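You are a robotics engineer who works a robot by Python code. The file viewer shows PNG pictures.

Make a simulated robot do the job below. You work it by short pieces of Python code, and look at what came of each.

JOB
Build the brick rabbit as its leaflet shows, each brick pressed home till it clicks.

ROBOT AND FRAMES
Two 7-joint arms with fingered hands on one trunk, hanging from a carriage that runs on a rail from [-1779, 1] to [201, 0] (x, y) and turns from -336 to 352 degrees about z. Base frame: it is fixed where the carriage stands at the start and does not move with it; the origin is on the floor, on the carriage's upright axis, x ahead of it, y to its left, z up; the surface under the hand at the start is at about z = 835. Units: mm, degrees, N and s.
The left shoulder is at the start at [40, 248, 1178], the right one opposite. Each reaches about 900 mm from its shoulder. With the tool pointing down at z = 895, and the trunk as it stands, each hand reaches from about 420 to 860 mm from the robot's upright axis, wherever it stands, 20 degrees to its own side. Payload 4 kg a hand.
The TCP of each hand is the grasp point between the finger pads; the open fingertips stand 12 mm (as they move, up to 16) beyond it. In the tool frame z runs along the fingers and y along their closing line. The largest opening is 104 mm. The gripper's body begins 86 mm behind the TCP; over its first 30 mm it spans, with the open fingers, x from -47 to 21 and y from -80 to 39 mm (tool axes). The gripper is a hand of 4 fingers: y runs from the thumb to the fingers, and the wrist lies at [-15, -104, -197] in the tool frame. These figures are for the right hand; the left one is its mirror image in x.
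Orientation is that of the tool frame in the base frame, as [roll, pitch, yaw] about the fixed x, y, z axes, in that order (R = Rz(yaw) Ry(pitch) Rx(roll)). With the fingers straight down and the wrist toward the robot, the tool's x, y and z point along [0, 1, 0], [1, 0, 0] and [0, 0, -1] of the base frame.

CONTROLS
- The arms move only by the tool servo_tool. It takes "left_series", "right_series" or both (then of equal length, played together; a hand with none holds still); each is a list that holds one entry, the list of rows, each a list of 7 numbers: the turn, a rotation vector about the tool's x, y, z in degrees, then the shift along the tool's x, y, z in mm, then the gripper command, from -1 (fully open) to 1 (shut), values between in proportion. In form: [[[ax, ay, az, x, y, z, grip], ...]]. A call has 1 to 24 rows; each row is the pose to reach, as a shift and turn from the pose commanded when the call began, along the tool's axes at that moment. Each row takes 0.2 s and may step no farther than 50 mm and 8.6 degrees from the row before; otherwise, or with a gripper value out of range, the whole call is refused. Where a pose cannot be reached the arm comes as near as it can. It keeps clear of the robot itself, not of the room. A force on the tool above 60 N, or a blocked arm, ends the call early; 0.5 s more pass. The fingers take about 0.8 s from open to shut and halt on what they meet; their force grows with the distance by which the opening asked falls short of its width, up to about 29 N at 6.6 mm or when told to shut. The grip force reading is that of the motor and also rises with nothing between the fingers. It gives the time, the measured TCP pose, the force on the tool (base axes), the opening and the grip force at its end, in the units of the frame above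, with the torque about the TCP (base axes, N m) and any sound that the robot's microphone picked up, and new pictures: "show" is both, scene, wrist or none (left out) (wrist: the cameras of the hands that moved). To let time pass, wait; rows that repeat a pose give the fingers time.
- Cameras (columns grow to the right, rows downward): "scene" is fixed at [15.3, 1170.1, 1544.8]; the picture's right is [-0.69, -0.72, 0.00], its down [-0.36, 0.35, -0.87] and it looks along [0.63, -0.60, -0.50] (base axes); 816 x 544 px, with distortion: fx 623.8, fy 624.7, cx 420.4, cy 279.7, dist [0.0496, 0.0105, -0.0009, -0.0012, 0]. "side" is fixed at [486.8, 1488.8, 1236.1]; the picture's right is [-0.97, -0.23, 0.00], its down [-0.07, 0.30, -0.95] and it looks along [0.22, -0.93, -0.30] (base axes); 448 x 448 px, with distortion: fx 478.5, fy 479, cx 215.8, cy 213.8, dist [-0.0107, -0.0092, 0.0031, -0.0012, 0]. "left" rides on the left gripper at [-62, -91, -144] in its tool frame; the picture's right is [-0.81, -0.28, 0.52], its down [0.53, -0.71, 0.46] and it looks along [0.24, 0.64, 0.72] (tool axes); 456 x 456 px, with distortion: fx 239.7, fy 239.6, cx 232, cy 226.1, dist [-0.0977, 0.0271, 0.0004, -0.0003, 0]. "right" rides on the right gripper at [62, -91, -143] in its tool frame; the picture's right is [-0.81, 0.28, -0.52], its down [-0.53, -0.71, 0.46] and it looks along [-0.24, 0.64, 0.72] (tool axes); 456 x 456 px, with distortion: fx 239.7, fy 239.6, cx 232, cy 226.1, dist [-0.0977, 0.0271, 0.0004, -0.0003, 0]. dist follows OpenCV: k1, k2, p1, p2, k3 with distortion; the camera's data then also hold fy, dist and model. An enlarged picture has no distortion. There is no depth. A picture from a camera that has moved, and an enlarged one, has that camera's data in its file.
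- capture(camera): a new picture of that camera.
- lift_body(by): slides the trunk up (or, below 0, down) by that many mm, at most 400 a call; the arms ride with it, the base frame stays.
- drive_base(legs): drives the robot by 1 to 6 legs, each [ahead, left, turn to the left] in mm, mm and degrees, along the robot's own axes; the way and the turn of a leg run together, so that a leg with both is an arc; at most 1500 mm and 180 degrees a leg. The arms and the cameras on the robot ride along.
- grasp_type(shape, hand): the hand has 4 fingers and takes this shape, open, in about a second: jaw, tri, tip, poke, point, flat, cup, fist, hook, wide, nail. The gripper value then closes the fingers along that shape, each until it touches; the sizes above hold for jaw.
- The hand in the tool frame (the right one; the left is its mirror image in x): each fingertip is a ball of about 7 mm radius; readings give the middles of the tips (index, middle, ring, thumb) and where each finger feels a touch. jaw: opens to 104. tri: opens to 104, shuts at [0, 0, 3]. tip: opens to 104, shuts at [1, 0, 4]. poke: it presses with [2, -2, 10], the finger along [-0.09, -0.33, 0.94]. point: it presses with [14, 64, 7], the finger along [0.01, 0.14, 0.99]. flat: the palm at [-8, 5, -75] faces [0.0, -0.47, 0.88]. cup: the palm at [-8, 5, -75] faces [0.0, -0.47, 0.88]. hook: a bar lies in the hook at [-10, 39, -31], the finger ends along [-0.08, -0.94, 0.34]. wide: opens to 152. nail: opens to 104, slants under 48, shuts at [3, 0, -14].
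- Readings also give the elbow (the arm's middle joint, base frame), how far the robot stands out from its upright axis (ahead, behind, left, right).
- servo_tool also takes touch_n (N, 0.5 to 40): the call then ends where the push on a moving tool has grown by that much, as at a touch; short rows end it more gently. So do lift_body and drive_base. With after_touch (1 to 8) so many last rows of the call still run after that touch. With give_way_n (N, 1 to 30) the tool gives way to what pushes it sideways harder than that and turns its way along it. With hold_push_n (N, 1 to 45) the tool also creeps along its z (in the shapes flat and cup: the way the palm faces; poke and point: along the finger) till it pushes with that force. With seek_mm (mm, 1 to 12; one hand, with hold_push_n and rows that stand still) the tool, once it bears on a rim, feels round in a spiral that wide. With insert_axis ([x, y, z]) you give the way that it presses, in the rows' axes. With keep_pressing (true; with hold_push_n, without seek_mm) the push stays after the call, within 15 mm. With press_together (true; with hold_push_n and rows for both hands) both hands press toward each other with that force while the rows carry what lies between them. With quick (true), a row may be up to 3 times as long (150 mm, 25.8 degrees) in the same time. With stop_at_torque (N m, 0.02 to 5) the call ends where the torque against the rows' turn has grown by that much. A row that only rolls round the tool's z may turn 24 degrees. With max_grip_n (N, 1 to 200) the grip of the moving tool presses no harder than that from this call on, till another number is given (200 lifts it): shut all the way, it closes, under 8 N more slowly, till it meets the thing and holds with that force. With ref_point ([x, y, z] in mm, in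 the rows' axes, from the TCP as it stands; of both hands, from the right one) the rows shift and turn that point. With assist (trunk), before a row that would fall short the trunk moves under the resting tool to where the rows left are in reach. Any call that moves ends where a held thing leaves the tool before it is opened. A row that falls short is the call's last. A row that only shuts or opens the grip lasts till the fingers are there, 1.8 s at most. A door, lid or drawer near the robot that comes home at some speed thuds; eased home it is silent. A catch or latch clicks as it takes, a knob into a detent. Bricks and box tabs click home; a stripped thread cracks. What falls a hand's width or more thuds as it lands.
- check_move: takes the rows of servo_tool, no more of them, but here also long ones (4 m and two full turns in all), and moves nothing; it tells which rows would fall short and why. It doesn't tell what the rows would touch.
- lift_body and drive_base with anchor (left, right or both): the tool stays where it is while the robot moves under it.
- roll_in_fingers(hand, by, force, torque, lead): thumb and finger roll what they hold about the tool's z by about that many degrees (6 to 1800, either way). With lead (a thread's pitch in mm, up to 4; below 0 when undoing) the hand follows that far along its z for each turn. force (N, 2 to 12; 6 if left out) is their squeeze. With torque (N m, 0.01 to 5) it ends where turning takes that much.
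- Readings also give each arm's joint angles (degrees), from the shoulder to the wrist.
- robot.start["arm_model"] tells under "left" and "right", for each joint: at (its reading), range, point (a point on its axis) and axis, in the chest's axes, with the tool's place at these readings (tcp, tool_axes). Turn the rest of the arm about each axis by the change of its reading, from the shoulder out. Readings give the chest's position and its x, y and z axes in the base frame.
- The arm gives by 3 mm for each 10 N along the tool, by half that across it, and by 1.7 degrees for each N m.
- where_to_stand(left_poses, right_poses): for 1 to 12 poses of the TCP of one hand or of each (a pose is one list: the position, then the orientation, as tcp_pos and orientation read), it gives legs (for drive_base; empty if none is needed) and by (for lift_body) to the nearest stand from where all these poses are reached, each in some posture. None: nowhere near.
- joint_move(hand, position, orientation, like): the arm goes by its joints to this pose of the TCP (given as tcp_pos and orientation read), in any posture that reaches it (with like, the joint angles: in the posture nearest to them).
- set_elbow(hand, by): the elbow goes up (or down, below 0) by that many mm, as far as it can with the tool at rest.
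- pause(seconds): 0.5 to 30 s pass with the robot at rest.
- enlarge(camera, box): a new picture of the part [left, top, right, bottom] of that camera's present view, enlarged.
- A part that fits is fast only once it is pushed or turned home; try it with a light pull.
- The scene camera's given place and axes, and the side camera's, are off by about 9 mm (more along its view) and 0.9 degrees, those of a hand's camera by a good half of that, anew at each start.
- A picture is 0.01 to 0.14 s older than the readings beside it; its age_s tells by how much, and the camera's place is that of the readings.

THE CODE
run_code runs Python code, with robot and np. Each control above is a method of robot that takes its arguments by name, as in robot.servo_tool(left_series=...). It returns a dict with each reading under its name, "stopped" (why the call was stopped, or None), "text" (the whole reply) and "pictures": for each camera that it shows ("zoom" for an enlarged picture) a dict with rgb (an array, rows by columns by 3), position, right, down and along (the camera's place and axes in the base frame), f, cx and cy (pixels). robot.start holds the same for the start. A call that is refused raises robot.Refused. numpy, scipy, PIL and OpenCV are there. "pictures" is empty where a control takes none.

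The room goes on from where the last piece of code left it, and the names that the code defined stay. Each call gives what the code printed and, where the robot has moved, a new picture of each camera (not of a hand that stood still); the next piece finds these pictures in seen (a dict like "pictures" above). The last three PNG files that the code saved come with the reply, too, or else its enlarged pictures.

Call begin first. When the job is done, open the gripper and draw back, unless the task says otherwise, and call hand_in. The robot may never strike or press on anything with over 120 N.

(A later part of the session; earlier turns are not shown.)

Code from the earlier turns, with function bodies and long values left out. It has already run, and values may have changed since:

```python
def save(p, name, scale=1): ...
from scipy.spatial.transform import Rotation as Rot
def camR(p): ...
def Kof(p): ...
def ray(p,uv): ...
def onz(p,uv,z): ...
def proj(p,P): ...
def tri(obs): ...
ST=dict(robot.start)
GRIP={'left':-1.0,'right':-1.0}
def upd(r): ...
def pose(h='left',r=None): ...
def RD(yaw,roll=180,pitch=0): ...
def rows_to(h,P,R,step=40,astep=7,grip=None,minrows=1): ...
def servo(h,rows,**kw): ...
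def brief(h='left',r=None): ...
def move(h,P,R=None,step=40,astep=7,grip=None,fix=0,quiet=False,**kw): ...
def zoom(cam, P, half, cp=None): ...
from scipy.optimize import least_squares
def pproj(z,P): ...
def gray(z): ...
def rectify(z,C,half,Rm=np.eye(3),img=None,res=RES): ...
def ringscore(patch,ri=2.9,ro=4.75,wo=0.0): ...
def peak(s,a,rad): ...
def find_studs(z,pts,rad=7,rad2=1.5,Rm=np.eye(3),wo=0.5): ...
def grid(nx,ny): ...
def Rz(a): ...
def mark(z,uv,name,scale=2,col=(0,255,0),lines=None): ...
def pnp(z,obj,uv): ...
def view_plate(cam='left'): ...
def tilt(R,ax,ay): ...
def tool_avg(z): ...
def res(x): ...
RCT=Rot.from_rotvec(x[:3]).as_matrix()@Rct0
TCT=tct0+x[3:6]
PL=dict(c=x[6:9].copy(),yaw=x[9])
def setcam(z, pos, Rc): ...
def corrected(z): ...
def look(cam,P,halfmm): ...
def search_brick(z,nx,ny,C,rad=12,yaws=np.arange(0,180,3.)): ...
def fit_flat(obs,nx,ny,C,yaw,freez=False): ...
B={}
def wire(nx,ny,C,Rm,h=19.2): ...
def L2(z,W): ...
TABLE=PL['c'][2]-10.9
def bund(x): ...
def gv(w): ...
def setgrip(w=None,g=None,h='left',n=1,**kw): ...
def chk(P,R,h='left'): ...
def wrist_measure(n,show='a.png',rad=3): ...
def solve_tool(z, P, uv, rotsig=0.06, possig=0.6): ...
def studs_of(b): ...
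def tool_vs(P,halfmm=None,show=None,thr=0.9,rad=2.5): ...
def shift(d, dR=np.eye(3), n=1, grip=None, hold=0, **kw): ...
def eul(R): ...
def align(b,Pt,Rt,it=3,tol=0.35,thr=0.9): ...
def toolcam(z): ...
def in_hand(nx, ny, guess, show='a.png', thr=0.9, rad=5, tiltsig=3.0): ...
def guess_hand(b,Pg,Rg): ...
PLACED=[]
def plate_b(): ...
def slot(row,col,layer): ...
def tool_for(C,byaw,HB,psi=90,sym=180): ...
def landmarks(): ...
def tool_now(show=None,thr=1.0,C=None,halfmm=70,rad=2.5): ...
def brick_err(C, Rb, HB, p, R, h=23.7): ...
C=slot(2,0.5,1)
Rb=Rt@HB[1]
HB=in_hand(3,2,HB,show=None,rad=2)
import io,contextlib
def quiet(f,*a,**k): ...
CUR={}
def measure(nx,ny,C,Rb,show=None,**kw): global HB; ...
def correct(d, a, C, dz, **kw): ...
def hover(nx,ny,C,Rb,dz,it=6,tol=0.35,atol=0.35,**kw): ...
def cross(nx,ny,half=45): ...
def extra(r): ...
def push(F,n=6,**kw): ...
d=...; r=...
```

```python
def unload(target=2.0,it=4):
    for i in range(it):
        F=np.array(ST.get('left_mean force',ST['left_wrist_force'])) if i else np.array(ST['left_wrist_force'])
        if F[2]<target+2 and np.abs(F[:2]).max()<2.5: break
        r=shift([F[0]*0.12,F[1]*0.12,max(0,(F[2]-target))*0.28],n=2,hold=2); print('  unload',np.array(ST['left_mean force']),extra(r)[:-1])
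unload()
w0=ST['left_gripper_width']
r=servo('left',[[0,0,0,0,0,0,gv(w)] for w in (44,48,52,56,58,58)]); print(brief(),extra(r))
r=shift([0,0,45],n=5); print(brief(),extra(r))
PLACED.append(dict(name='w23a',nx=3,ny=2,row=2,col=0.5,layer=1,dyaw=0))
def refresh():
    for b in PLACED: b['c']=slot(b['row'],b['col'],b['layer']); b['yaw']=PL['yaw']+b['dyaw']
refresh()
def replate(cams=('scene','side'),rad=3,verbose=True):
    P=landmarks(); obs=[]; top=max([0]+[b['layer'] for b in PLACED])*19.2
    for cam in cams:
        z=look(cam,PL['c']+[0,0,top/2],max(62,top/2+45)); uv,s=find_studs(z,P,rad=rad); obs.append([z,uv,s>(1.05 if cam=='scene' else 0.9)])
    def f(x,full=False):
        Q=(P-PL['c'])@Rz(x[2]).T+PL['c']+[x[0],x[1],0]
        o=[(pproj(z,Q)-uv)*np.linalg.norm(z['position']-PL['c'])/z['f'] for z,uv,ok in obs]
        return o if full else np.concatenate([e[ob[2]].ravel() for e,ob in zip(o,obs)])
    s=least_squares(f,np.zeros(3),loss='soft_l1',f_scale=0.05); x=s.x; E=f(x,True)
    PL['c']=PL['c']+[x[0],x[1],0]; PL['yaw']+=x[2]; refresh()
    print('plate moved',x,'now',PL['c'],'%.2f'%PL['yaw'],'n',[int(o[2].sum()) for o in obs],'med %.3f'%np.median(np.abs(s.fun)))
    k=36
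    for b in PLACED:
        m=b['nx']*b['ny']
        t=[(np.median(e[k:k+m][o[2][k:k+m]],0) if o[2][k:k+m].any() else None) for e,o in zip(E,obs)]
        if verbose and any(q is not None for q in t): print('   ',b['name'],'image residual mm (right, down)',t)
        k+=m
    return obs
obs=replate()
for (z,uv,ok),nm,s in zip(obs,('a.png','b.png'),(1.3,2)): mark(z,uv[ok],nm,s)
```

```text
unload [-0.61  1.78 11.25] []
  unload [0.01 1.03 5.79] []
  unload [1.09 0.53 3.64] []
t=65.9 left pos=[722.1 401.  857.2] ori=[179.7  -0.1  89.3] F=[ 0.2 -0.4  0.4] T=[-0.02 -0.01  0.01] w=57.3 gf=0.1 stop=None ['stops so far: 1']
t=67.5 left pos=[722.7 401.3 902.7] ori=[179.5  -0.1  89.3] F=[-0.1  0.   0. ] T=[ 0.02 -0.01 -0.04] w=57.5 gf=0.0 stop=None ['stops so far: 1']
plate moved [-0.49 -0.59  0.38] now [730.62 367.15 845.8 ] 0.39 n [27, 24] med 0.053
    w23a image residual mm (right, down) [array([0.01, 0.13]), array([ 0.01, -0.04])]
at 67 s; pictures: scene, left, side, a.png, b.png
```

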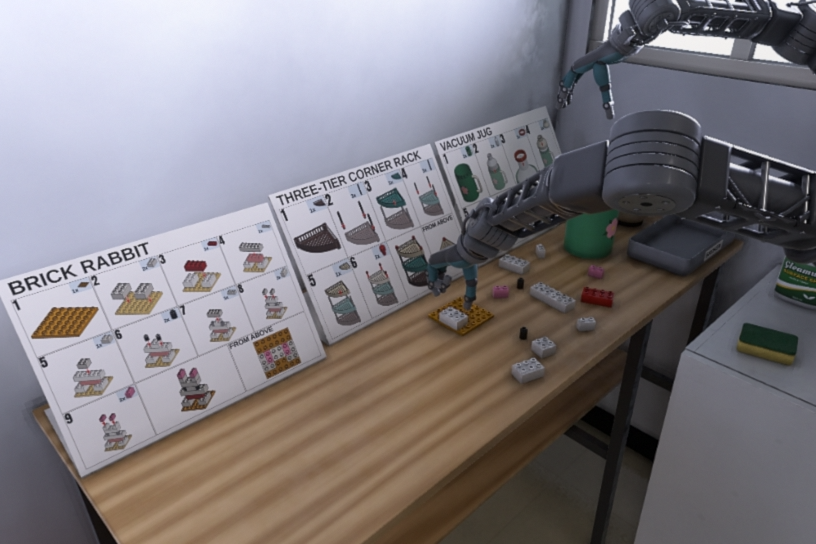

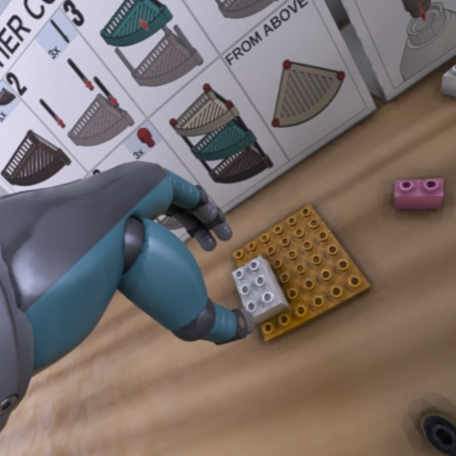

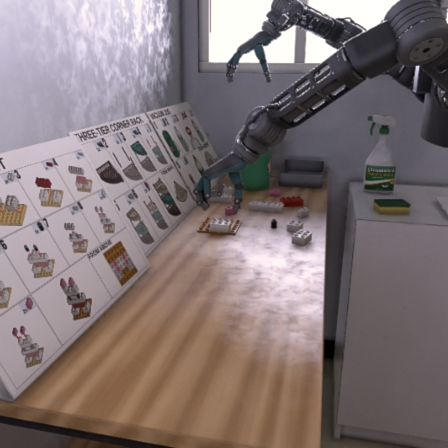

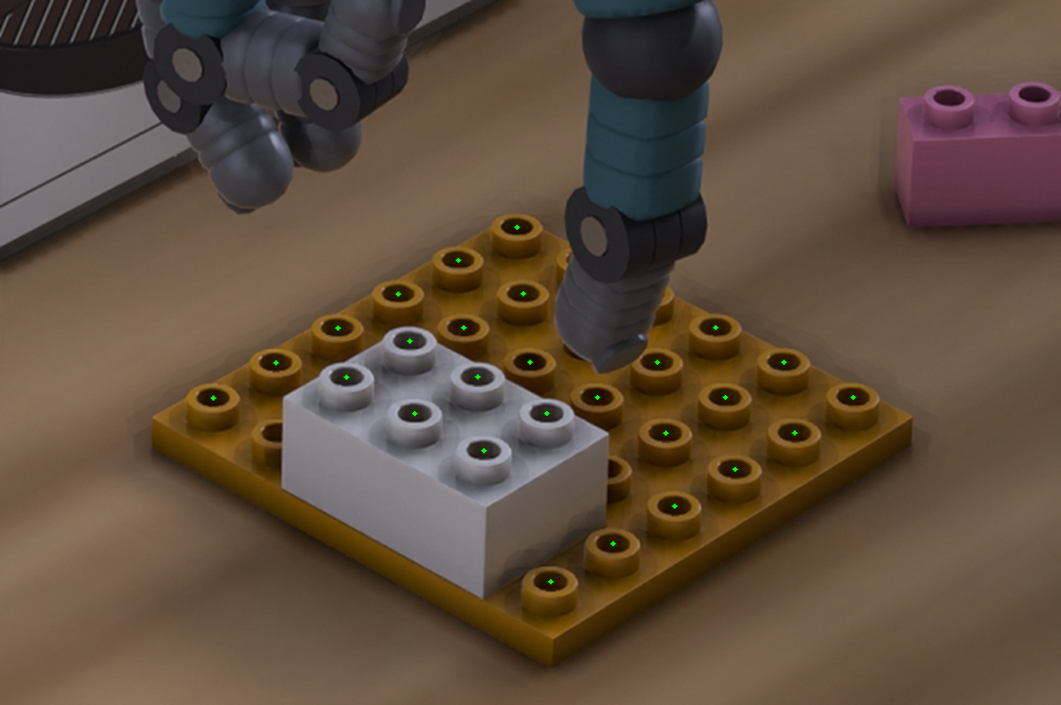

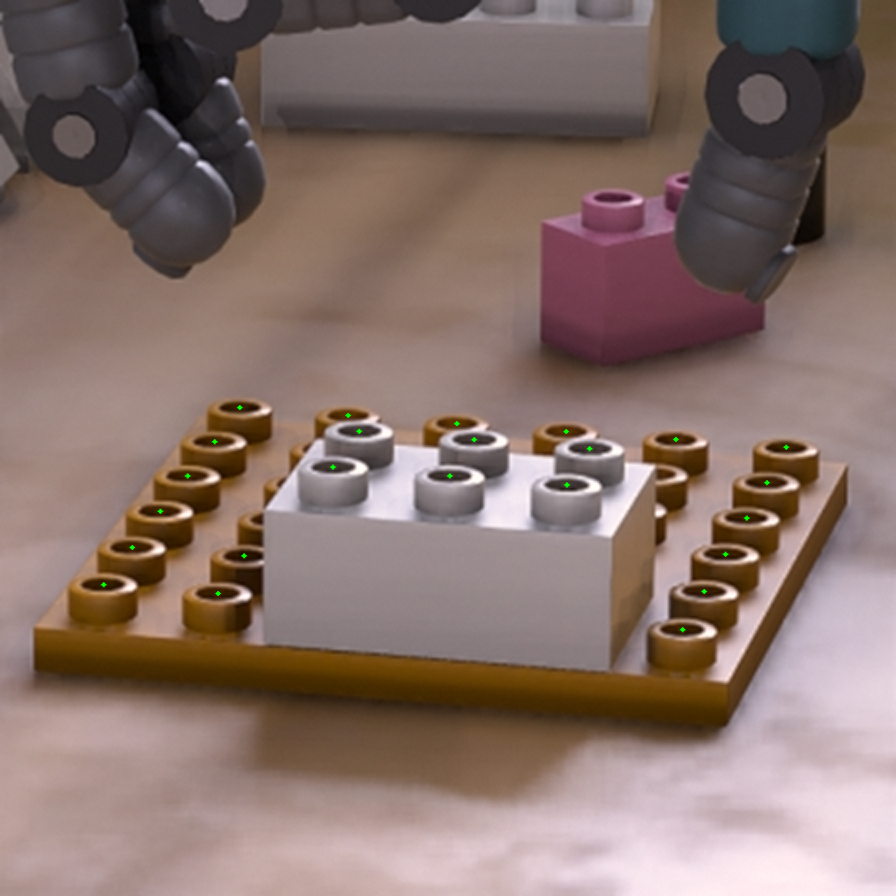

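```python
move('left',pose()[0]+[0,0,30],None,step=20)
r=upd(robot.set_elbow(hand='left',by=-110)); print(brief(),ST['left_elbow'],ST['left_joint angles'],extra(r))
b=B['w23b']; Rg=RD(b['yaw']+90)
print(chk(np.r_[b['c'][:2],915],Rg)); print(chk(np.r_[b['c'][:2],853],Rg))
```

```text
t=68.2 left pos=[720.9 400.8 932.6] ori=[179.8  -0.1  89.2] F=[-0.6  0.8 -0.1] T=[0.04 0.02 0.01] w=57.5 gf=0.1 stop=None
t=69.7 left pos=[721.3 401.2 932.3] ori=[179.7  -0.2  89.4] F=[-0.1 -0.3  1. ] T=[-0.02 -0.03  0.01] w=57.5 gf=0.0 stop=None [302.1, 541.5, 1220.0] [-67.2, 111.8, 53.7, 98.4, 73.0, -42.1, 38.7] ['left hand out of reach, approached as far as the arm can: row 1', 'stops so far: 1']
every row is in reach
every row is in reach
at 70 s; pictures: scene, left, side
```

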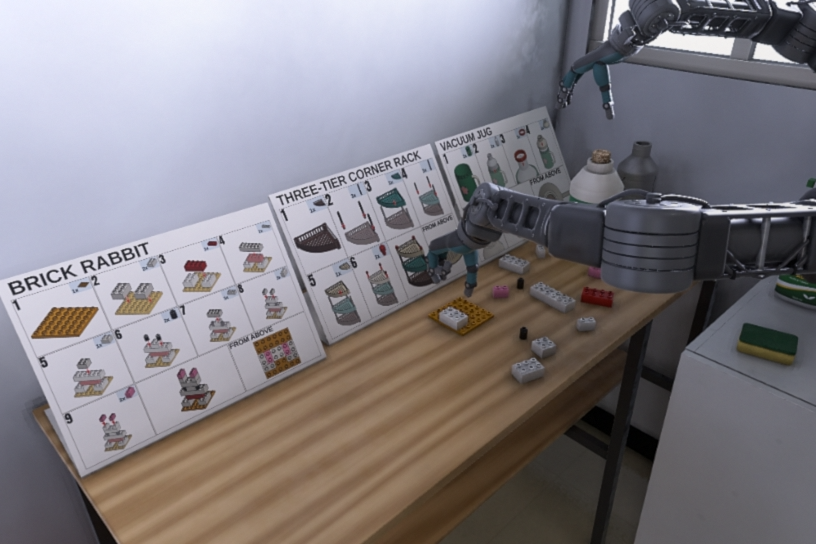

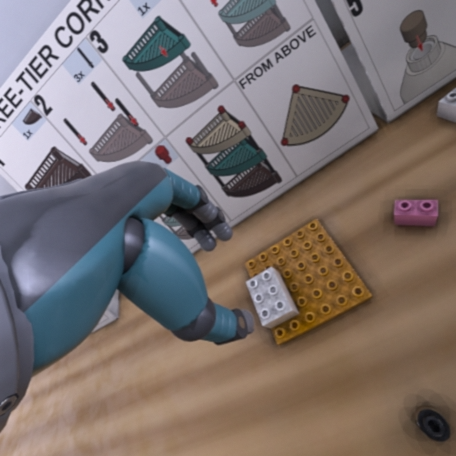

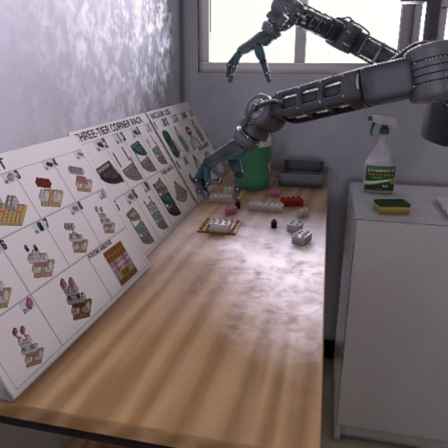

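```python
AM=robot.start['arm_model']
def fk(h,q,chest=None,full=False):
    m=AM[h]; R=np.eye(3); t=np.zeros(3); pts=[]
    for k in range(7):
        a=np.array(m['axis'][k]); p=np.array(m['point'][k]); pts.append(R@p+t)
        Rk=Rot.from_rotvec(a*np.radians(q[k]-m['at'][k])).as_matrix()
        t=t+R@(p-Rk@p); R=R@Rk
    cp,cR=chest or (np.array(ST['chest position']),np.array(ST['chest axes']).T)
    P=cp+cR@(R@np.array(m['tcp'])+t); Rt=cR@R@np.array(m['tool_axes']).T
    return (P,Rt,[cp+cR@p for p in pts]) if full else (P,Rt)
print(fk('left',ST['left_joint angles'])[0],pose()[0])
def ik(h,P,R,q0,chest=None,w=0.02):
    rg=np.array(AM[h]['range']); mid=rg.mean(1); hw=(rg[:,1]-rg[:,0])/2
    def f(q):
        p,Rt=fk(h,q,chest); return np.r_[p-P,3*np.degrees(Rot.from_matrix(Rt@R.T).as_rotvec()),2*((q-mid)/hw)**4,w*(q-q0)*0.2]
    s=least_squares(f,np.clip(q0,rg[:,0]+1,rg[:,1]-1),bounds=(rg[:,0],rg[:,1]))
    return s.x,np.linalg.norm(s.fun[:6]),np.min(np.minimum(s.x-rg[:,0],rg[:,1]-s.x))
qB=np.array([113,68,-126,98,73,-42,39.])
picks=[('w23b',161.8),('red',24.4),('w26',-5),('w22',74.5),('ka',90),('kb',90),('w24',7.6),('w12a',53),('w12a',143),('w12b',138.3),('w12b',48.3),('pinka',49.6),('pinka',139.6),('pinkb',13.5),('pinkb',103.5)]
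for n,psi in picks:
    q,e,mg=ik('left',np.r_[B[n]['c'][:2],853.],RD(psi),qB); print(n,psi,q.round(0),'err %.1f margin %.0f'%(e,mg),fk('left',q,full=True)[2][3].round(0))
for psi in (0,90,180):
  for zz in (860,980):
    q,e,mg=ik('left',np.r_[731,367,zz],RD(psi),qB); print('plate',psi,zz,q.round(0),'err %.1f margin %.0f'%(e,mg),fk('left',q,full=True)[2][3].round(0))
```

```text
[723.01 400.27 931.66] [721.3 401.2 932.3]
w23b 161.8 [ 68.  81. -91. 129.  42. -96. 125.] err 0.0 margin 15 [ 237.  564. 1152.]
red 24.4 [ 62.  58. -81. 118.  75. -48.  -8.] err 0.0 margin 26 [ 341.  507. 1095.]
w26 -5 [ 61.  51. -70.  91. 105. -68. -65.] err 0.0 margin 47 [ 366.  481. 1079.]
w22 74.5 [ 56.  93. -81. 130.  50. -38.  39.] err 0.0 margin 14 [ 178.  574. 1178.]
ka 90 [ 59.  81. -80. 124.  42. -52.  59.] err 0.0 margin 20 [ 231.  565. 1147.]
kb 90 [ 68.  48. -84. 102.  41. -64.  64.] err 0.0 margin 42 [ 386.  470. 1098.]
w24 7.6 [ 68.  24. -67.  52.  99. -70. -65.] err 0.0 margin 45 [ 451.  354. 1076.]
w12a 53 [ 57.  79. -81. 133.  53. -43.  27.] err 0.0 margin 11 [ 240.  562. 1137.]
w12a 143 [  89.   49. -113.  131.   48. -101.  139.] err 0.0 margin 13 [ 395.  475. 1165.]
w12b 138.3 [  82.    3. -100.   59.   53.  -88.  110.] err 0.0 margin 26 [ 484.  236. 1131.]
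w12b 48.3 [ 70.  24. -80.  74.  67. -49.   8.] err 0.0 margin 47 [ 453.  356. 1084.]
pinka 49.6 [ 66.  56. -78.  91.  81. -46.  -8.] err 0.0 margin 53 [ 354.  500. 1103.]
pinka 139.6 [  82.   40. -100.   94.   47.  -87.  110.] err 0.0 margin 28 [ 425.  436. 1141.]
pinkb 13.5 [ 65.  37. -80.  98.  83. -53. -22.] err 0.0 margin 46 [ 416.  420. 1072.]
pinkb 103.5 [  82.   24. -102.  108.   41.  -85.  104.] err 0.0 margin 30 [ 465.  356. 1131.]
plate 0 860 [ 68.  45. -68.  51. 112. -84. -91.] err 0.0 margin 31 [ 396.  460. 1099.]
plate 0 980 [ 82.  50. -76.  56. 118. -90. -83.] err 0.0 margin 25 [ 394.  477. 1158.]
plate 90 860 [ 67.  65. -80.  96.  56. -50.  41.] err 0.0 margin 48 [ 313.  531. 1123.]
plate 90 980 [ 82.  68. -81. 100.  66. -61.  36.] err 0.0 margin 44 [ 310.  538. 1166.]
plate 180 860 [  89.   40. -108.   77.   65.  -95.  130.] err 0.0 margin 20 [ 429.  435. 1168.]
plate 180 980 [ 107.   40. -117.   81.   76.  -99.  127.] err 0.0 margin 16 [ 419.  439. 1248.]
at 70 s; pictures: none, as the robot has not moved
```

```python
print(chk([560,400,1080],RD(90)))
move('left',[680,400,1000],RD(90),step=25)
move('left',[560,400,1080],RD(90),step=25); q0=np.array(ST['left_joint angles']); print(q0,ST['left_elbow'])
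q1,e,mg=ik('left',*pose(),np.array([90,85,-70,125,70,-60,45.])); print(q1,e,mg)
for t in np.linspace(0,1,7):
    P,R,pts=fk('left',q0+(q1-q0)*t,full=True); print(P.round(0),pts[3].round(0))
```

```text
every row is in reach
t=70.9 left pos=[681.2 399.  999.3] ori=[179.8   0.3  89.8] F=[ 0.8  0.7 -0.4] T=[ 0.02  0.01 -0.02] w=57.5 gf=0.1 stop=None
t=72.6 left pos=[ 559.8  402.  1080.3] ori=[-179.9   -0.1   89.9] F=[ 0.2 -0.7 -0.3] T=[-0.01  0.04  0.  ] w=57.5 gf=0.1 stop=None
[-27.6  81.9  48.7 127.5  77.4 -79.5  31.6] [168.9, 572.3, 1150.3]
[ 68.28  97.85 -52.15 127.69  82.63 -69.69  33.48] 0.010735233917033694 16.313319659710388
[ 561.  402. 1081.] [ 167.  573. 1149.]
[ 569.  379. 1082.] [ 183.  573. 1159.]
[ 573.  367. 1084.] [ 190.  573. 1174.]
[ 574.  365. 1085.] [ 189.  573. 1188.]
[ 571.  373. 1086.] [ 181.  573. 1200.]
[ 566.  387. 1084.] [ 166.  573. 1206.]
[ 560.  402. 1080.] [ 148.  573. 1204.]
at 73 s; pictures: scene, left, side
```

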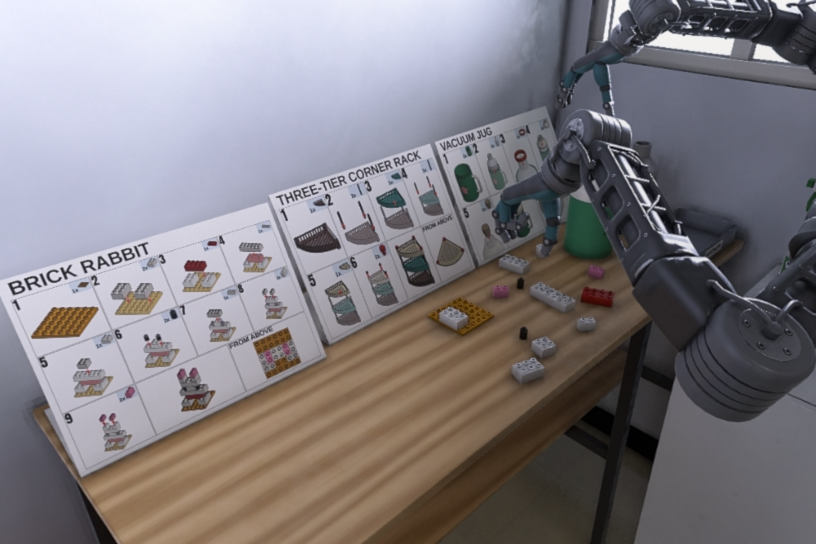

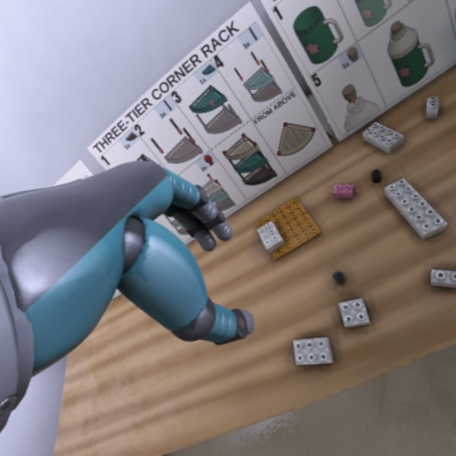

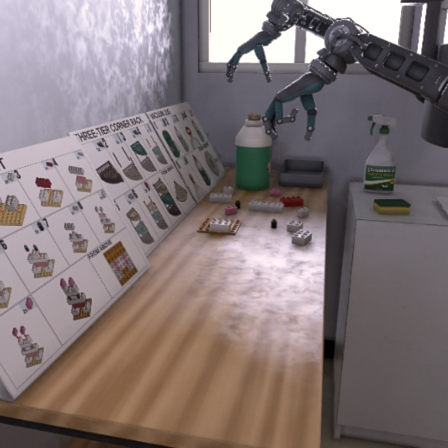

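```python
r=upd(robot.joint_move(hand='left',position=[560,400,1080],orientation=[180,0,90],like=[float(v) for v in q1])); print(brief(),ST['left_joint angles'],ST['left_elbow'],extra(r))
b=B['w23b']; Rg=RD(b['yaw']+90)
t=chk(np.r_[b['c'][:2],915],Rg); print(t)
if 'every' in t and not r['stopped']:
    move('left',np.r_[b['c'][:2],915],Rg,step=20,grip=gv(64)); print(ST['left_joint angles'],ST['left_elbow'])
    print(chk(np.r_[b['c'][:2],853],Rg)); wrist_measure('w23b')
```

```text
t=76.9 left pos=[ 559.1  400.  1080.8] ori=[180.   -0.3  89.9] F=[ 0.1  0.  -0.6] T=[-0.01  0.01  0.01] w=57.5 gf=0.1 stop=None [-67.6, 83.1, 83.3, 128.9, 77.6, -72.5, 33.4] [155.9, 574.3, 1189.5] ['stops so far: 1']
every row is in reach
t=79.6 left pos=[524.  419.1 912.7] ori=[-179.8    0.2  161.8] F=[ 0.1 -0.5 -0.3] T=[ 0.    0.02 -0.02] w=61.8 gf=0.1 stop=None
[-67.6, 99.0, 50.2, 131.1, 49.8, -95.0, 124.9] [235.6, 568.3, 1208.9]
every row is in reach
w23b wrist [522.66 419.56  71.8 ] n 6 e 0.03 vs [522.59 419.34] 71.79
at 80 s; pictures: scene, left, side, a.png
```

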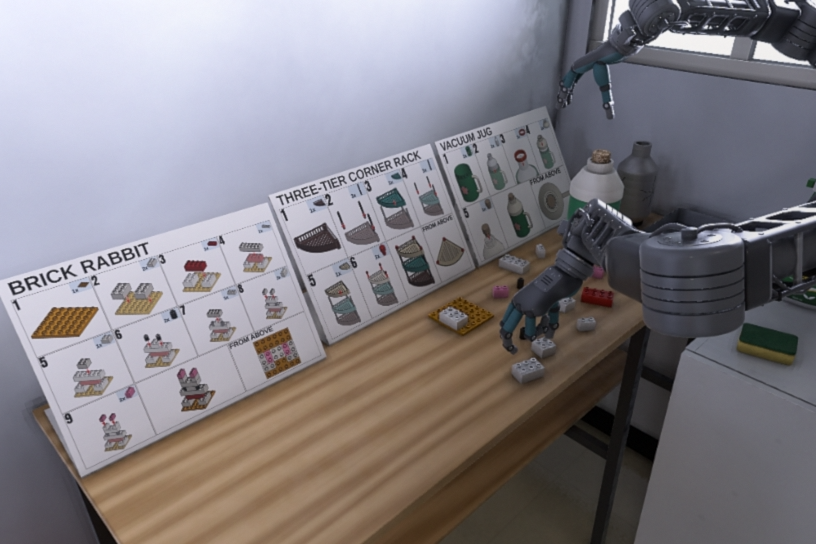

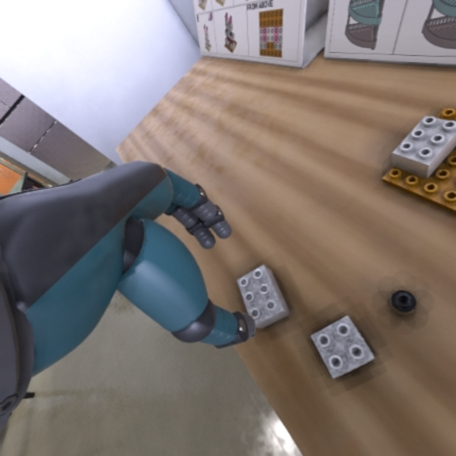

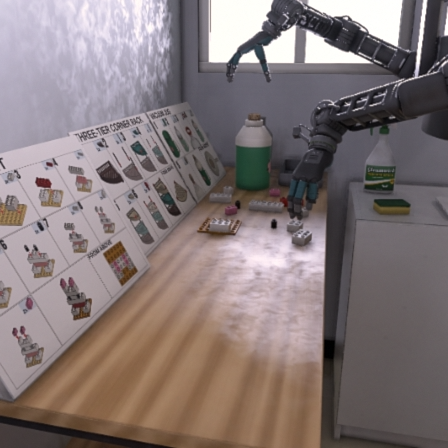

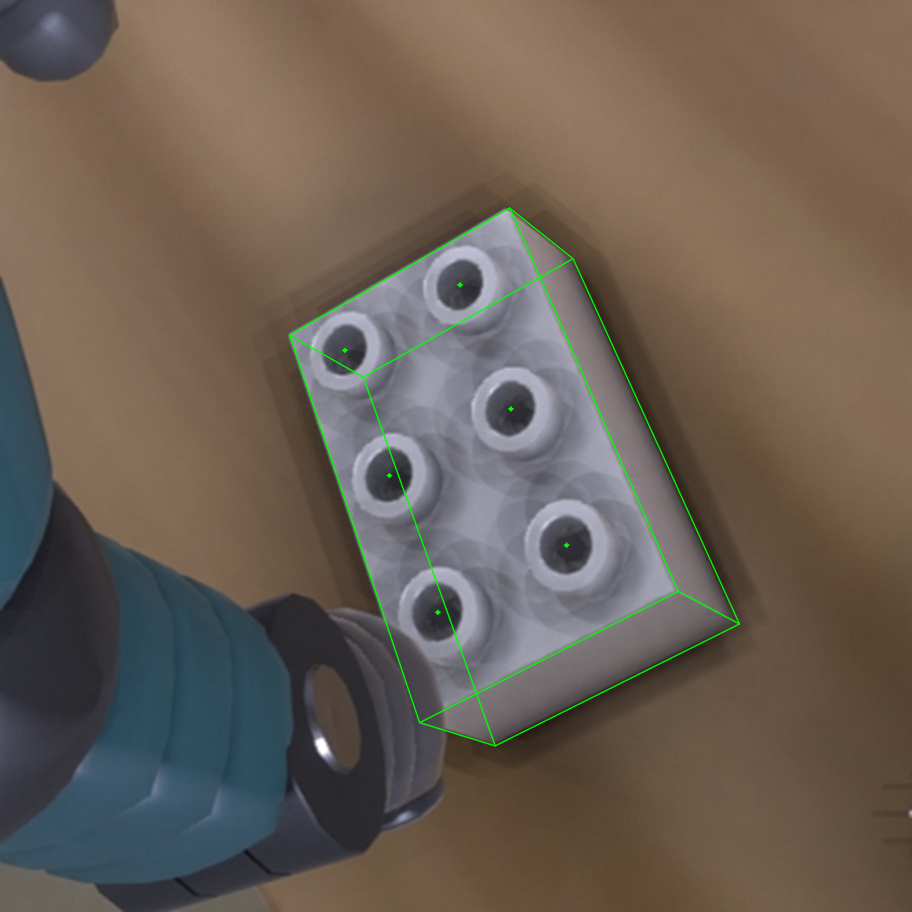

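```python
move('left',[560,400,1060],RD(100),step=25); q0=np.array(ST['left_joint angles']); print(q0,ST['left_elbow'])
Pj=np.array([680,360,1060.])
q1,e,mg=ik('left',Pj,RD(90),np.array([95,65,-85,105,70,-65,40.]),w=0.2); print(q1,e,mg)
for t in np.linspace(0,1,7):
    P,R,pts=fk('left',q0+(q1-q0)*t,full=True); print(P.round(0),eul(R).round(0),pts[3].round(0))
```

```text
t=81.9 left pos=[ 560.   400.6 1063.5] ori=[-180.    -0.2  100. ] F=[-0.2 -0.2  0.1] T=[-0.03  0.01 -0.01] w=62.0 gf=0.1 stop=None
[-41.4  82.8  55.7 131.4  68.7 -78.2  45.9] [165.9, 573.7, 1174.2]
[ 94.08  74.65 -85.02 110.25  71.8  -68.16  38.67] 0.005190175835030439 33.75477559547501
[ 560.  400. 1063.] [-180.   -0.  100.] [ 164.  574. 1172.]
[ 577.  396. 1054.] [-179.    4.  100.] [ 175.  572. 1157.]
[ 597.  383. 1046.] [-179.    7.   98.] [ 194.  569. 1146.]
[ 619.  365. 1042.] [-179.    8.   95.] [ 219.  566. 1145.]
[ 641.  350. 1043.] [-179.    7.   92.] [ 244.  561. 1155.]
[ 662.  346. 1049.] [-179.    5.   90.] [ 265.  557. 1176.]
[ 680.  360. 1060.] [-180.    0.   90.] [ 276.  554. 1206.]
at 82 s; pictures: scene, left, side
```

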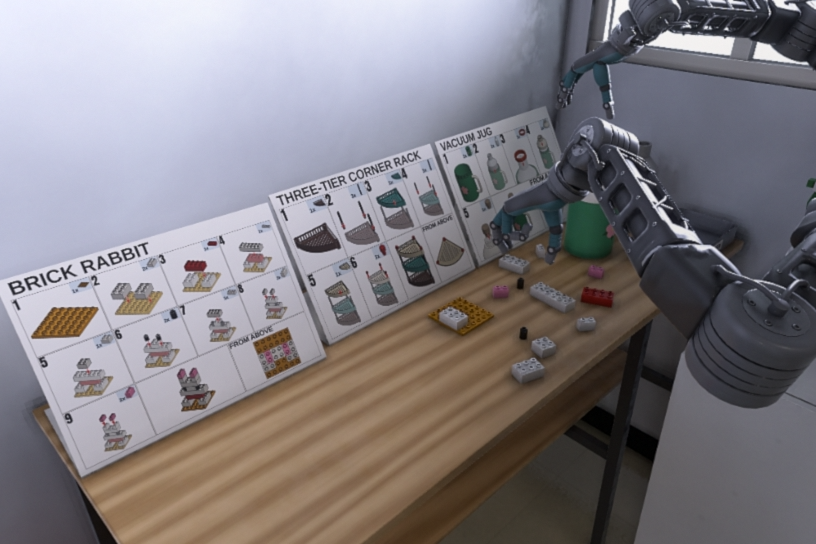

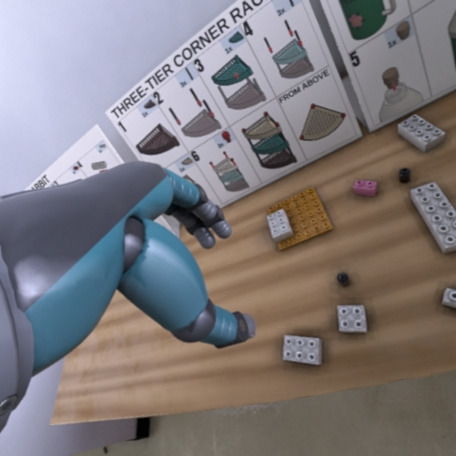

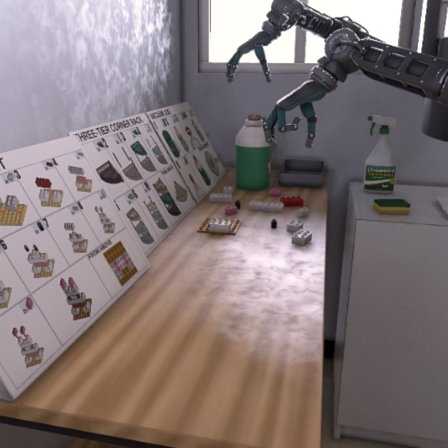

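```python
r=upd(robot.joint_move(hand='left',position=[680,360,1060],orientation=[180,0,90],like=[float(v) for v in q1])); print(brief(),ST['left_joint angles'],ST['left_elbow'],extra(r))
print(chk(np.r_[b['c'][:2],915],Rg))
```

```text
t=86.9 left pos=[ 680.   360.6 1061.2] ori=[-179.7    0.2   90. ] F=[0.2 0.1 0.1] T=[-0.02  0.02  0.02] w=62.0 gf=0.1 stop=None [79.5, 73.8, -68.9, 110.2, 69.4, -71.2, 37.4] [277.6, 550.0, 1185.9] ['stops so far: 1']
every row is in reach
at 87 s; pictures: scene, left, side
```

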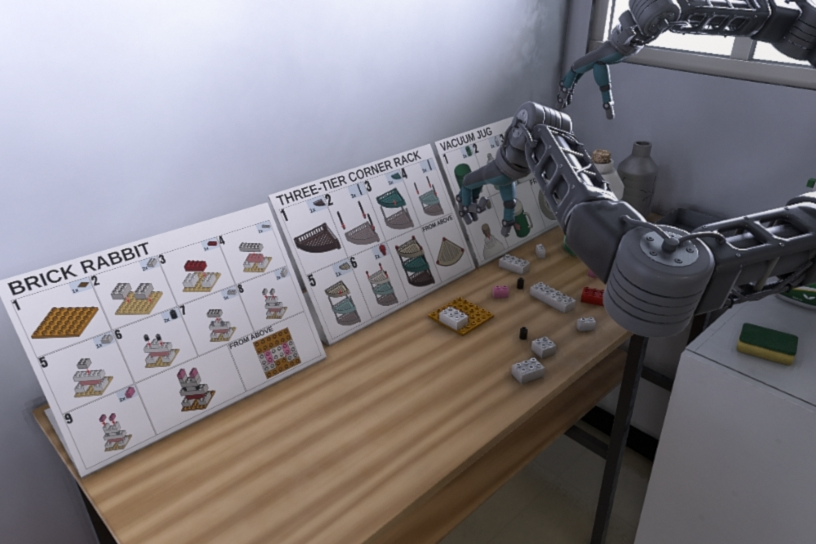

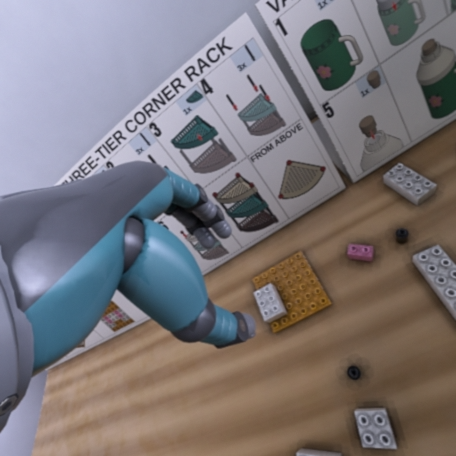

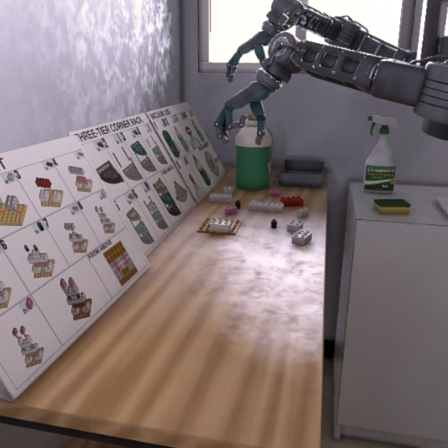

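```python
def goto(P,R,**kw):
    t=chk(P,R); assert 'every row' in t,t
    r=move('left',P,R,quiet=True,**kw); assert not r['stopped'],r['text']
    assert np.linalg.norm(pose()[0]-P)<6,r['text']
    return r
def align(b,Pt,Rt,it=2,tol=0.8,thr=0.9):
    for i in range(it+1):
        p,R,e,k=tool_vs(studs_of(b),thr=thr)
        d=Pt-p; dR=Rt@R.T; a=np.degrees(Rot.from_matrix(dR).as_rotvec())
        print('  align err',d,a,'n',k,'e %.2f'%e)
        if i==it or (np.abs(d).max()<tol and np.abs(a).max()<0.5): break
        assert np.linalg.norm(d)<8
        shift(d*0.8,dR,hold=1)
    return p,R
def approach(n,psi,w,zg=19.2,off=(0,0),thr=0.9):
    b=B[n]; Rg=RD(psi); Pg=np.r_[b['c'][:2],TABLE+zg]+Rg@np.r_[off,0]
    goto(Pg+[0,0,60],Rg,step=25,astep=6,grip=gv(w))
    goto(Pg+[0,0,24],Rg,step=12)
    p,R=align(b,Pg+[0,0,24],Rg,thr=thr)
    r=shift(Pg-p,n=5,touch_n=4); print(brief()); assert not r['stopped']
    p,R=align(b,Pg,Rg,it=1,tol=1.0,thr=thr)
    CUR.update(b=b,Pg=p,Rg=R); print('joints',ST['left_joint angles'],ST['left_elbow'])
def close_lift(w,lift=35,force=200,thr=0.9):
    global HB
    b=CUR['b']; w0=104*(1-GRIP['left'])/2
    servo('left',[[0,0,0,0,0,0,gv(x)] for x in np.linspace(w0,w-2,6)[1:]],max_grip_n=force)
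    r=setgrip(g=1.0); print(brief(),ST.get('left_touch'))
    r=shift([0,0,lift],n=5,hold=1); print(brief(),extra(r)[:-1])
    HB=in_hand(b['nx'],b['ny'],guess_hand(b,CUR['Pg'],CUR['Rg']),thr=thr)
goto([600,400,960],RD(130),step=25)
approach('w23b',B['w23b']['yaw']+90,64)
close_lift(48)
```

```text
!! short time_s: 91.5
left_tcp_pos: [519.4, 418.9, 874.4]
left_orientation: [-179.8, -0.5, 161.6]
left_wrist_force: [-0.7, 0.0, 0.0]
left_ft_torque: [-0.02, -0.02, 0.01]
left_gripper_width: 62.0
left_gripper_force: 0.0
left_shape: tri
left_fingertips: [[-7.5, 38.8, 4.5], [9.5, 39.4, 3.2], [25.3, -6.9, -56.1], [-0.5, -40.6, 3.2]]
left_joint angles: [57.9, 81.2, -79.2, 129.4, 41.9, -97.5, 122.7]
left_elbow: [231.9, 565.0, 1160.5]
right_tcp_pos: [721.3, 10.9, 1191.0]
right_orientation: [-179.9, 0.2, 90.1]
right_wrist_force: [-1.8, -0.2, -0.7]
right_ft_torque: [-0.04, 0.01, -0.03]
right_gripper_width: 103.9
right_gripper_force: 0.1
right_shape: jaw
right_fingertips: [[5.3, 57.8, 3.3], [-10.9, 58.3, 3.7], [-27.1, 59.3, -0.1], [-0.3, -59.1, 2.5]]
right_joint angles: [115.5, 16.3, -93.8, 81.9, -100.1, 81.8, -113.5]
right_elbow: [451.2, -309.0, 1335.1]
left joints allow a turn about the tool's z of: [90.0, -60.0]
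trunk travel left (down, up): [-320.0, 443.0]
robot x, y, heading: [118.5, 0.1, 0.1]
stands out: [676.0, 94.0, 635.0, 378.0]
chest position: [122.1, 0.3, 1199.3]
chest axes: [[1.0, 0.0014, 0.0], [-0.0014, 1.0, -0.0001], [0.0, 0.0001, 1.0]]
stops so far: 1
  align err [3.23 0.81 2.55] [ 0.03 -0.43  0.01] n 6 e 0.18
  align err [-0.18  0.1  -0.27] [0.02 0.18 0.01] n 6 e 0.24
t=93.5 left pos=[522.1 419.8 854.2] ori=[180.    0.  161.8] F=[-0.8  0.2  0.4] T=[0.01 0.   0.04] w=62.0 gf=0.0 stop=None
  align err [-0.08  0.31 -0.34] [0.02 0.21 0.03] n 6 e 0.21
joints [55.7, 79.9, -80.4, 127.5, 39.1, -95.2, 124.3] [235.9, 560.7, 1155.9]
t=95.9 left pos=[522.4 420.  854.7] ori=[180.    0.  161.8] F=[0.8 0.8 0.5] T=[-0.02 -0.01  0.  ] w=37.7 gf=29.4 stop=None [[-9.0, 25.0, 3.8], [8.6, 25.5, 3.7], None, [0.1, -21.9, 4.0]]
t=97.3 left pos=[522.7 420.1 888.7] ori=[180.    0.  161.8] F=[ 0.6  0.6 -0.5] T=[-0.04 -0.01  0.01] w=37.5 gf=29.2 stop=None []
in hand c [-0.15  1.44 -4.09] turn [0.07 0.39 0.21] sd [0.11 0.16 0.24 0.16 0.16 0.06] n 5 rms 0.03
at 97 s; pictures: scene, left, side, a.png
```

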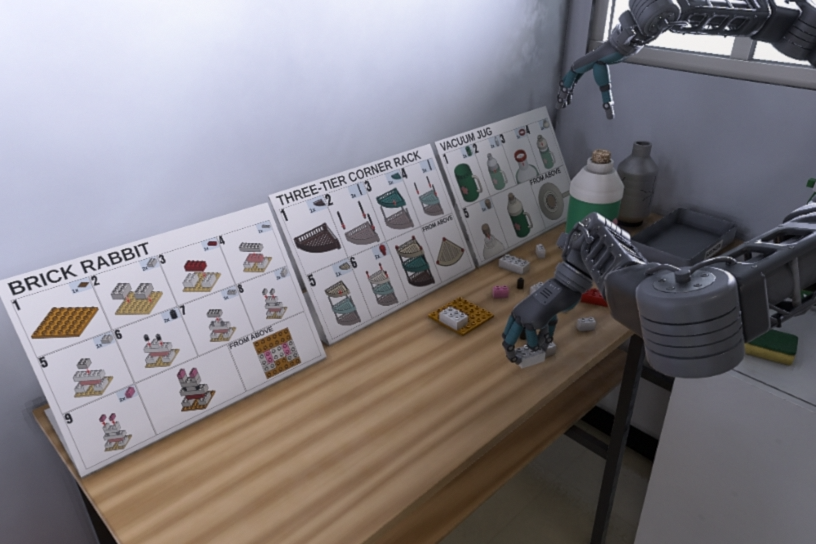

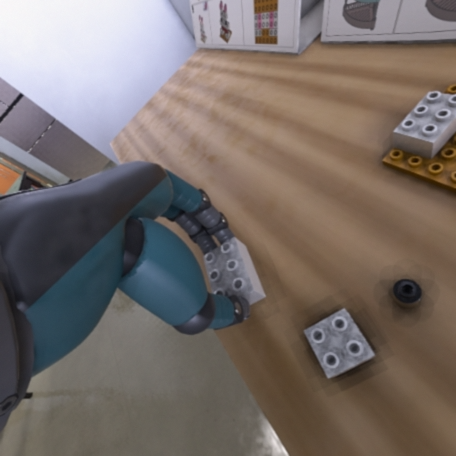

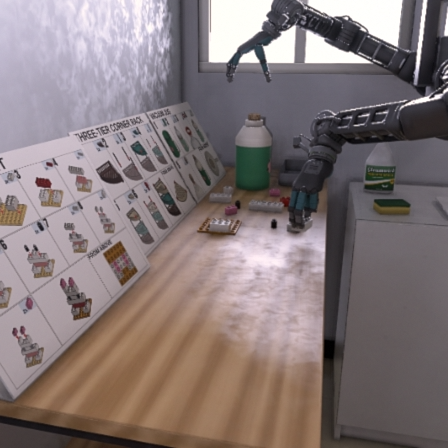

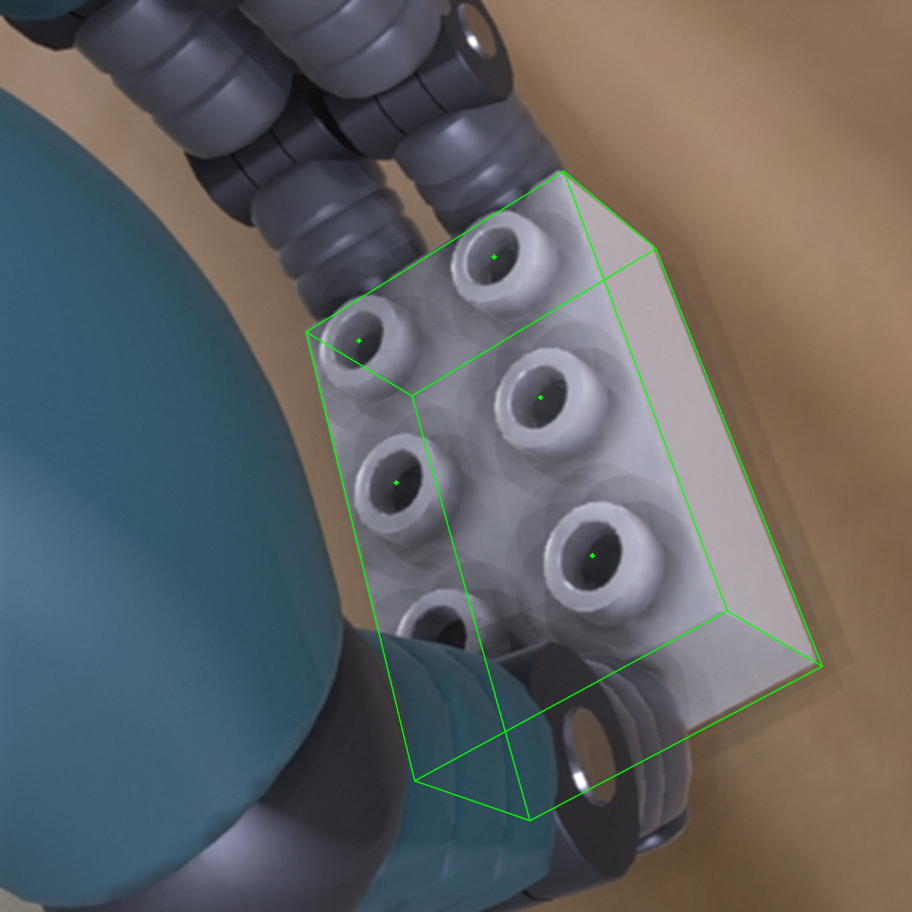

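```python
THR={'left':1.0,'scene':1.05,'side':0.9}
def rv(a): return Rot.from_rotvec(np.radians(a)).as_matrix()
def covered():
    # landmark studs that no placed brick covers
    P=landmarks(); keep=np.ones(len(P),bool)
    for b in PLACED:
        Q=(P-b['c'])@Rz(b['yaw'])
        keep&=~((np.abs(Q[:,0])<b['nx']*8)&(np.abs(Q[:,1])<b['ny']*8)&(np.abs(Q[:,2]+19.2)<1))
    return P[keep]
def joint(T,show=False,hthr=0.0,rad=3.0,tiltsig=2.0):
    global HB
    nx,ny=T['nx'],T['ny']; g=grid(nx,ny); L=covered()
    p,R=pose(); cw=p+R@HB[0]
    pics=[look('left',cw,max(28,nx*8+16)),look('left',(cw+PL['c'])/2,72)]
    p0,R0=pics[0]['toolavg']; c0=p0+R0@HB[0]; Rb0=R0@HB[1]
    hz=max(62,(c0[2]-PL['c'][2])/2+40)
    pics+=[look(cam,[PL['c'][0],PL['c'][1],(c0[2]+PL['c'][2])/2-3],hz) for cam in('scene','side')]
    obs=[]
    for k,z in enumerate(pics):
        thr=THR[z['cam']]
        if k!=0:
            uv,s=find_studs(z,L,rad=2.5 if z['cam']=='left' else 1.5); obs.append([z,'L',uv,s>thr])
        if k!=1:
            uv,s=find_studs(z,g@Rb0.T+c0,rad=rad,Rm=Rb0); obs.append([z,'H',uv,s>thr-hthr])
    def unpack(x):
        return p0+x[:3],rv(x[3:6])@R0,c0+x[6:9],rv(x[9:12])@Rb0,(L-PL['c'])@Rz(x[14]).T+PL['c']+[x[12],x[13],0]
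    def errs(x):
        p,R,c,Rb,LL=unpack(x); out=[]
        for z,kind,uv,ok in obs:
            zz=setcam({k:z[k] for k in('f','cx','cy')},p+R@TCT,R@RCT) if z['cam']=='left' else z
            P=LL if kind=='L' else g@Rb.T+c
            out.append((pproj(zz,P)-uv)*(np.linalg.norm(P-zz['position'],axis=1)/z['f'])[:,None])
        return out
    def f(x):
        E=errs(x)
        return np.concatenate([e[o[3]].ravel()/(0.04 if o[0]['cam']=='left' else 0.08) for e,o in zip(E,obs)]+[x[:3]/1.0,x[3:6]/0.08,(x[6:9]-x[:3])/3,x[9:12]/tiltsig,x[12:]/1.0])
    x=np.zeros(15)
    for it in range(2):
        x=least_squares(f,x,loss='cauchy' if it==0 else 'soft_l1',f_scale=6 if it==0 else 2).x
        for e,o in zip(errs(x),obs): o[3]=o[3]&(np.linalg.norm(e,axis=1)<0.45)
    p,R,c,Rb,LL=unpack(x)
    PL['c']=PL['c']+[x[12],x[13],0]; PL['yaw']+=x[14]; refresh()
    HB=(R.T@(c-p),R.T@Rb)
    C=slot(T['row'],T['col'],T['layer']); _,Rt=tool_for(C,PL['yaw']+T['dyaw'],HB,psi=eul(R)[2],sym=T.get('sym',180)); Rg=Rt@HB[1]
    d,a=brick_err(C,Rg,HB,p,R)
    if T.get('round'): a[2]=0
    CUR.update(p=p,R=R,C=C,obs=obs,d=d,a=a)
    print('  off',d,'turn',a,'| hand',HB[0],'plate',x[12:],'n',[int(o[3].sum()) for o in obs],'F',np.array(ST['left_wrist_force']))
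    if show: cross(nx,ny,half=max(40,nx*8+14))
    return d,a
def hover(T,dz,it=6,tol=0.5,atol=0.5,**kw):
    for i in range(it+1):
        d,a=joint(T,**kw)
        if i==it or (np.abs(d[:2]).max()<tol and abs(d[2]-dz)<1.0 and np.abs(a).max()<atol): break
        assert np.linalg.norm(d[:2])<7 and np.abs(a).max()<8
        gxy=np.where(np.abs(d[:2])>1.5,0.85,0.55); ez=d[2]-dz
        ga=np.where(np.abs(a)>0.25,0.8,0)
        p,R=CUR['p'],CUR['R']; dR=rv(-a*ga); bot=CUR['C']-[0,0,23.7]+d
        pn=bot-np.r_[d[:2]*gxy,ez*(0.9 if abs(ez)>1.5 else 0.5)]+dR@(p-bot)
        r=shift(pn-p,dR,hold=1); assert not r['stopped']
    return d,a
def carry(T,psi=90,zsafe=None):
    C=slot(T['row'],T['col'],T['layer']); Pt,Rt=tool_for(C,PL['yaw']+T['dyaw'],HB,psi=psi,sym=T.get('sym',180))
    zs_=zsafe or Pt[2]+55; p,R=pose()
    if p[2]<zs_-2: goto(np.r_[p[:2],zs_],R,step=20)
    goto(np.r_[Pt[:2],zs_],Rt,step=22,astep=6)
    goto(Pt+[0,0,16],Rt,step=12); print(brief(),ST['left_joint angles'])
T=dict(name='w23b',nx=3,ny=2,row=2,col=4.5,layer=1,dyaw=0)
carry(T); d,a=hover(T,7.0); cross(3,2)
```

```text
t=102.5 left pos=[720.5 335.1 875.5] ori=[180.    0.5  90.3] F=[ 0.4 -0.6 -0.5] T=[ 0.   -0.01 -0.01] w=37.5 gf=29.1 stop=None [68.1, 64.3, -81.5, 99.9, 52.3, -52.1, 47.4]
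  off [-0.45 -1.09 14.96] turn [-0.38 -0.29 -0.25] | hand [-0.16  1.43 -4.04] plate [ 0.08 -0.09 -0.01] n [5, 7, 25, 5, 24, 6] F [ 0.4 -0.6 -0.5]
  off [ 0.19 -0.72  7.11] turn [-0.04  0.02 -0.21] | hand [-0.22  1.38 -4.09] plate [-0.    0.1  -0.01] n [5, 6, 21, 5, 21, 6] F [ 0.2 -0.9  0.6]
  off [ 0.31 -0.58  7.4 ] turn [-0.    0.01 -0.24] | hand [-0.24  1.36 -4.12] plate [ 0.04 -0.03  0.  ] n [5, 6, 21, 5, 21, 6] F [ 0.  -0.3 -0.8]
  off [ 0.33 -0.61  7.45] turn [-0.03 -0.   -0.22] | hand [-0.24  1.37 -4.12] plate [-0.   -0.   -0.01] n [5, 6, 21, 5, 21, 6] F [ 0.  -0.8 -0.3]
  off [0.32 0.81 7.48] turn [ 0.   -0.01 -0.25] | hand [-0.23  1.36 -4.13] plate [-0.    0.01  0.  ] n [5, 6, 21, 5, 20, 6] F [-0.1 -0.1  0.6]
  off [-0.39  0.44  7.41] turn [ 0.07 -0.02  0.28] | hand [-0.21  1.4  -4.08] plate [-0.03  0.03  0.01] n [5, 5, 21, 5, 21, 6] F [ 0.1 -0.2  0.1]
at 105 s; pictures: scene, left, side, a.png, b.png
```

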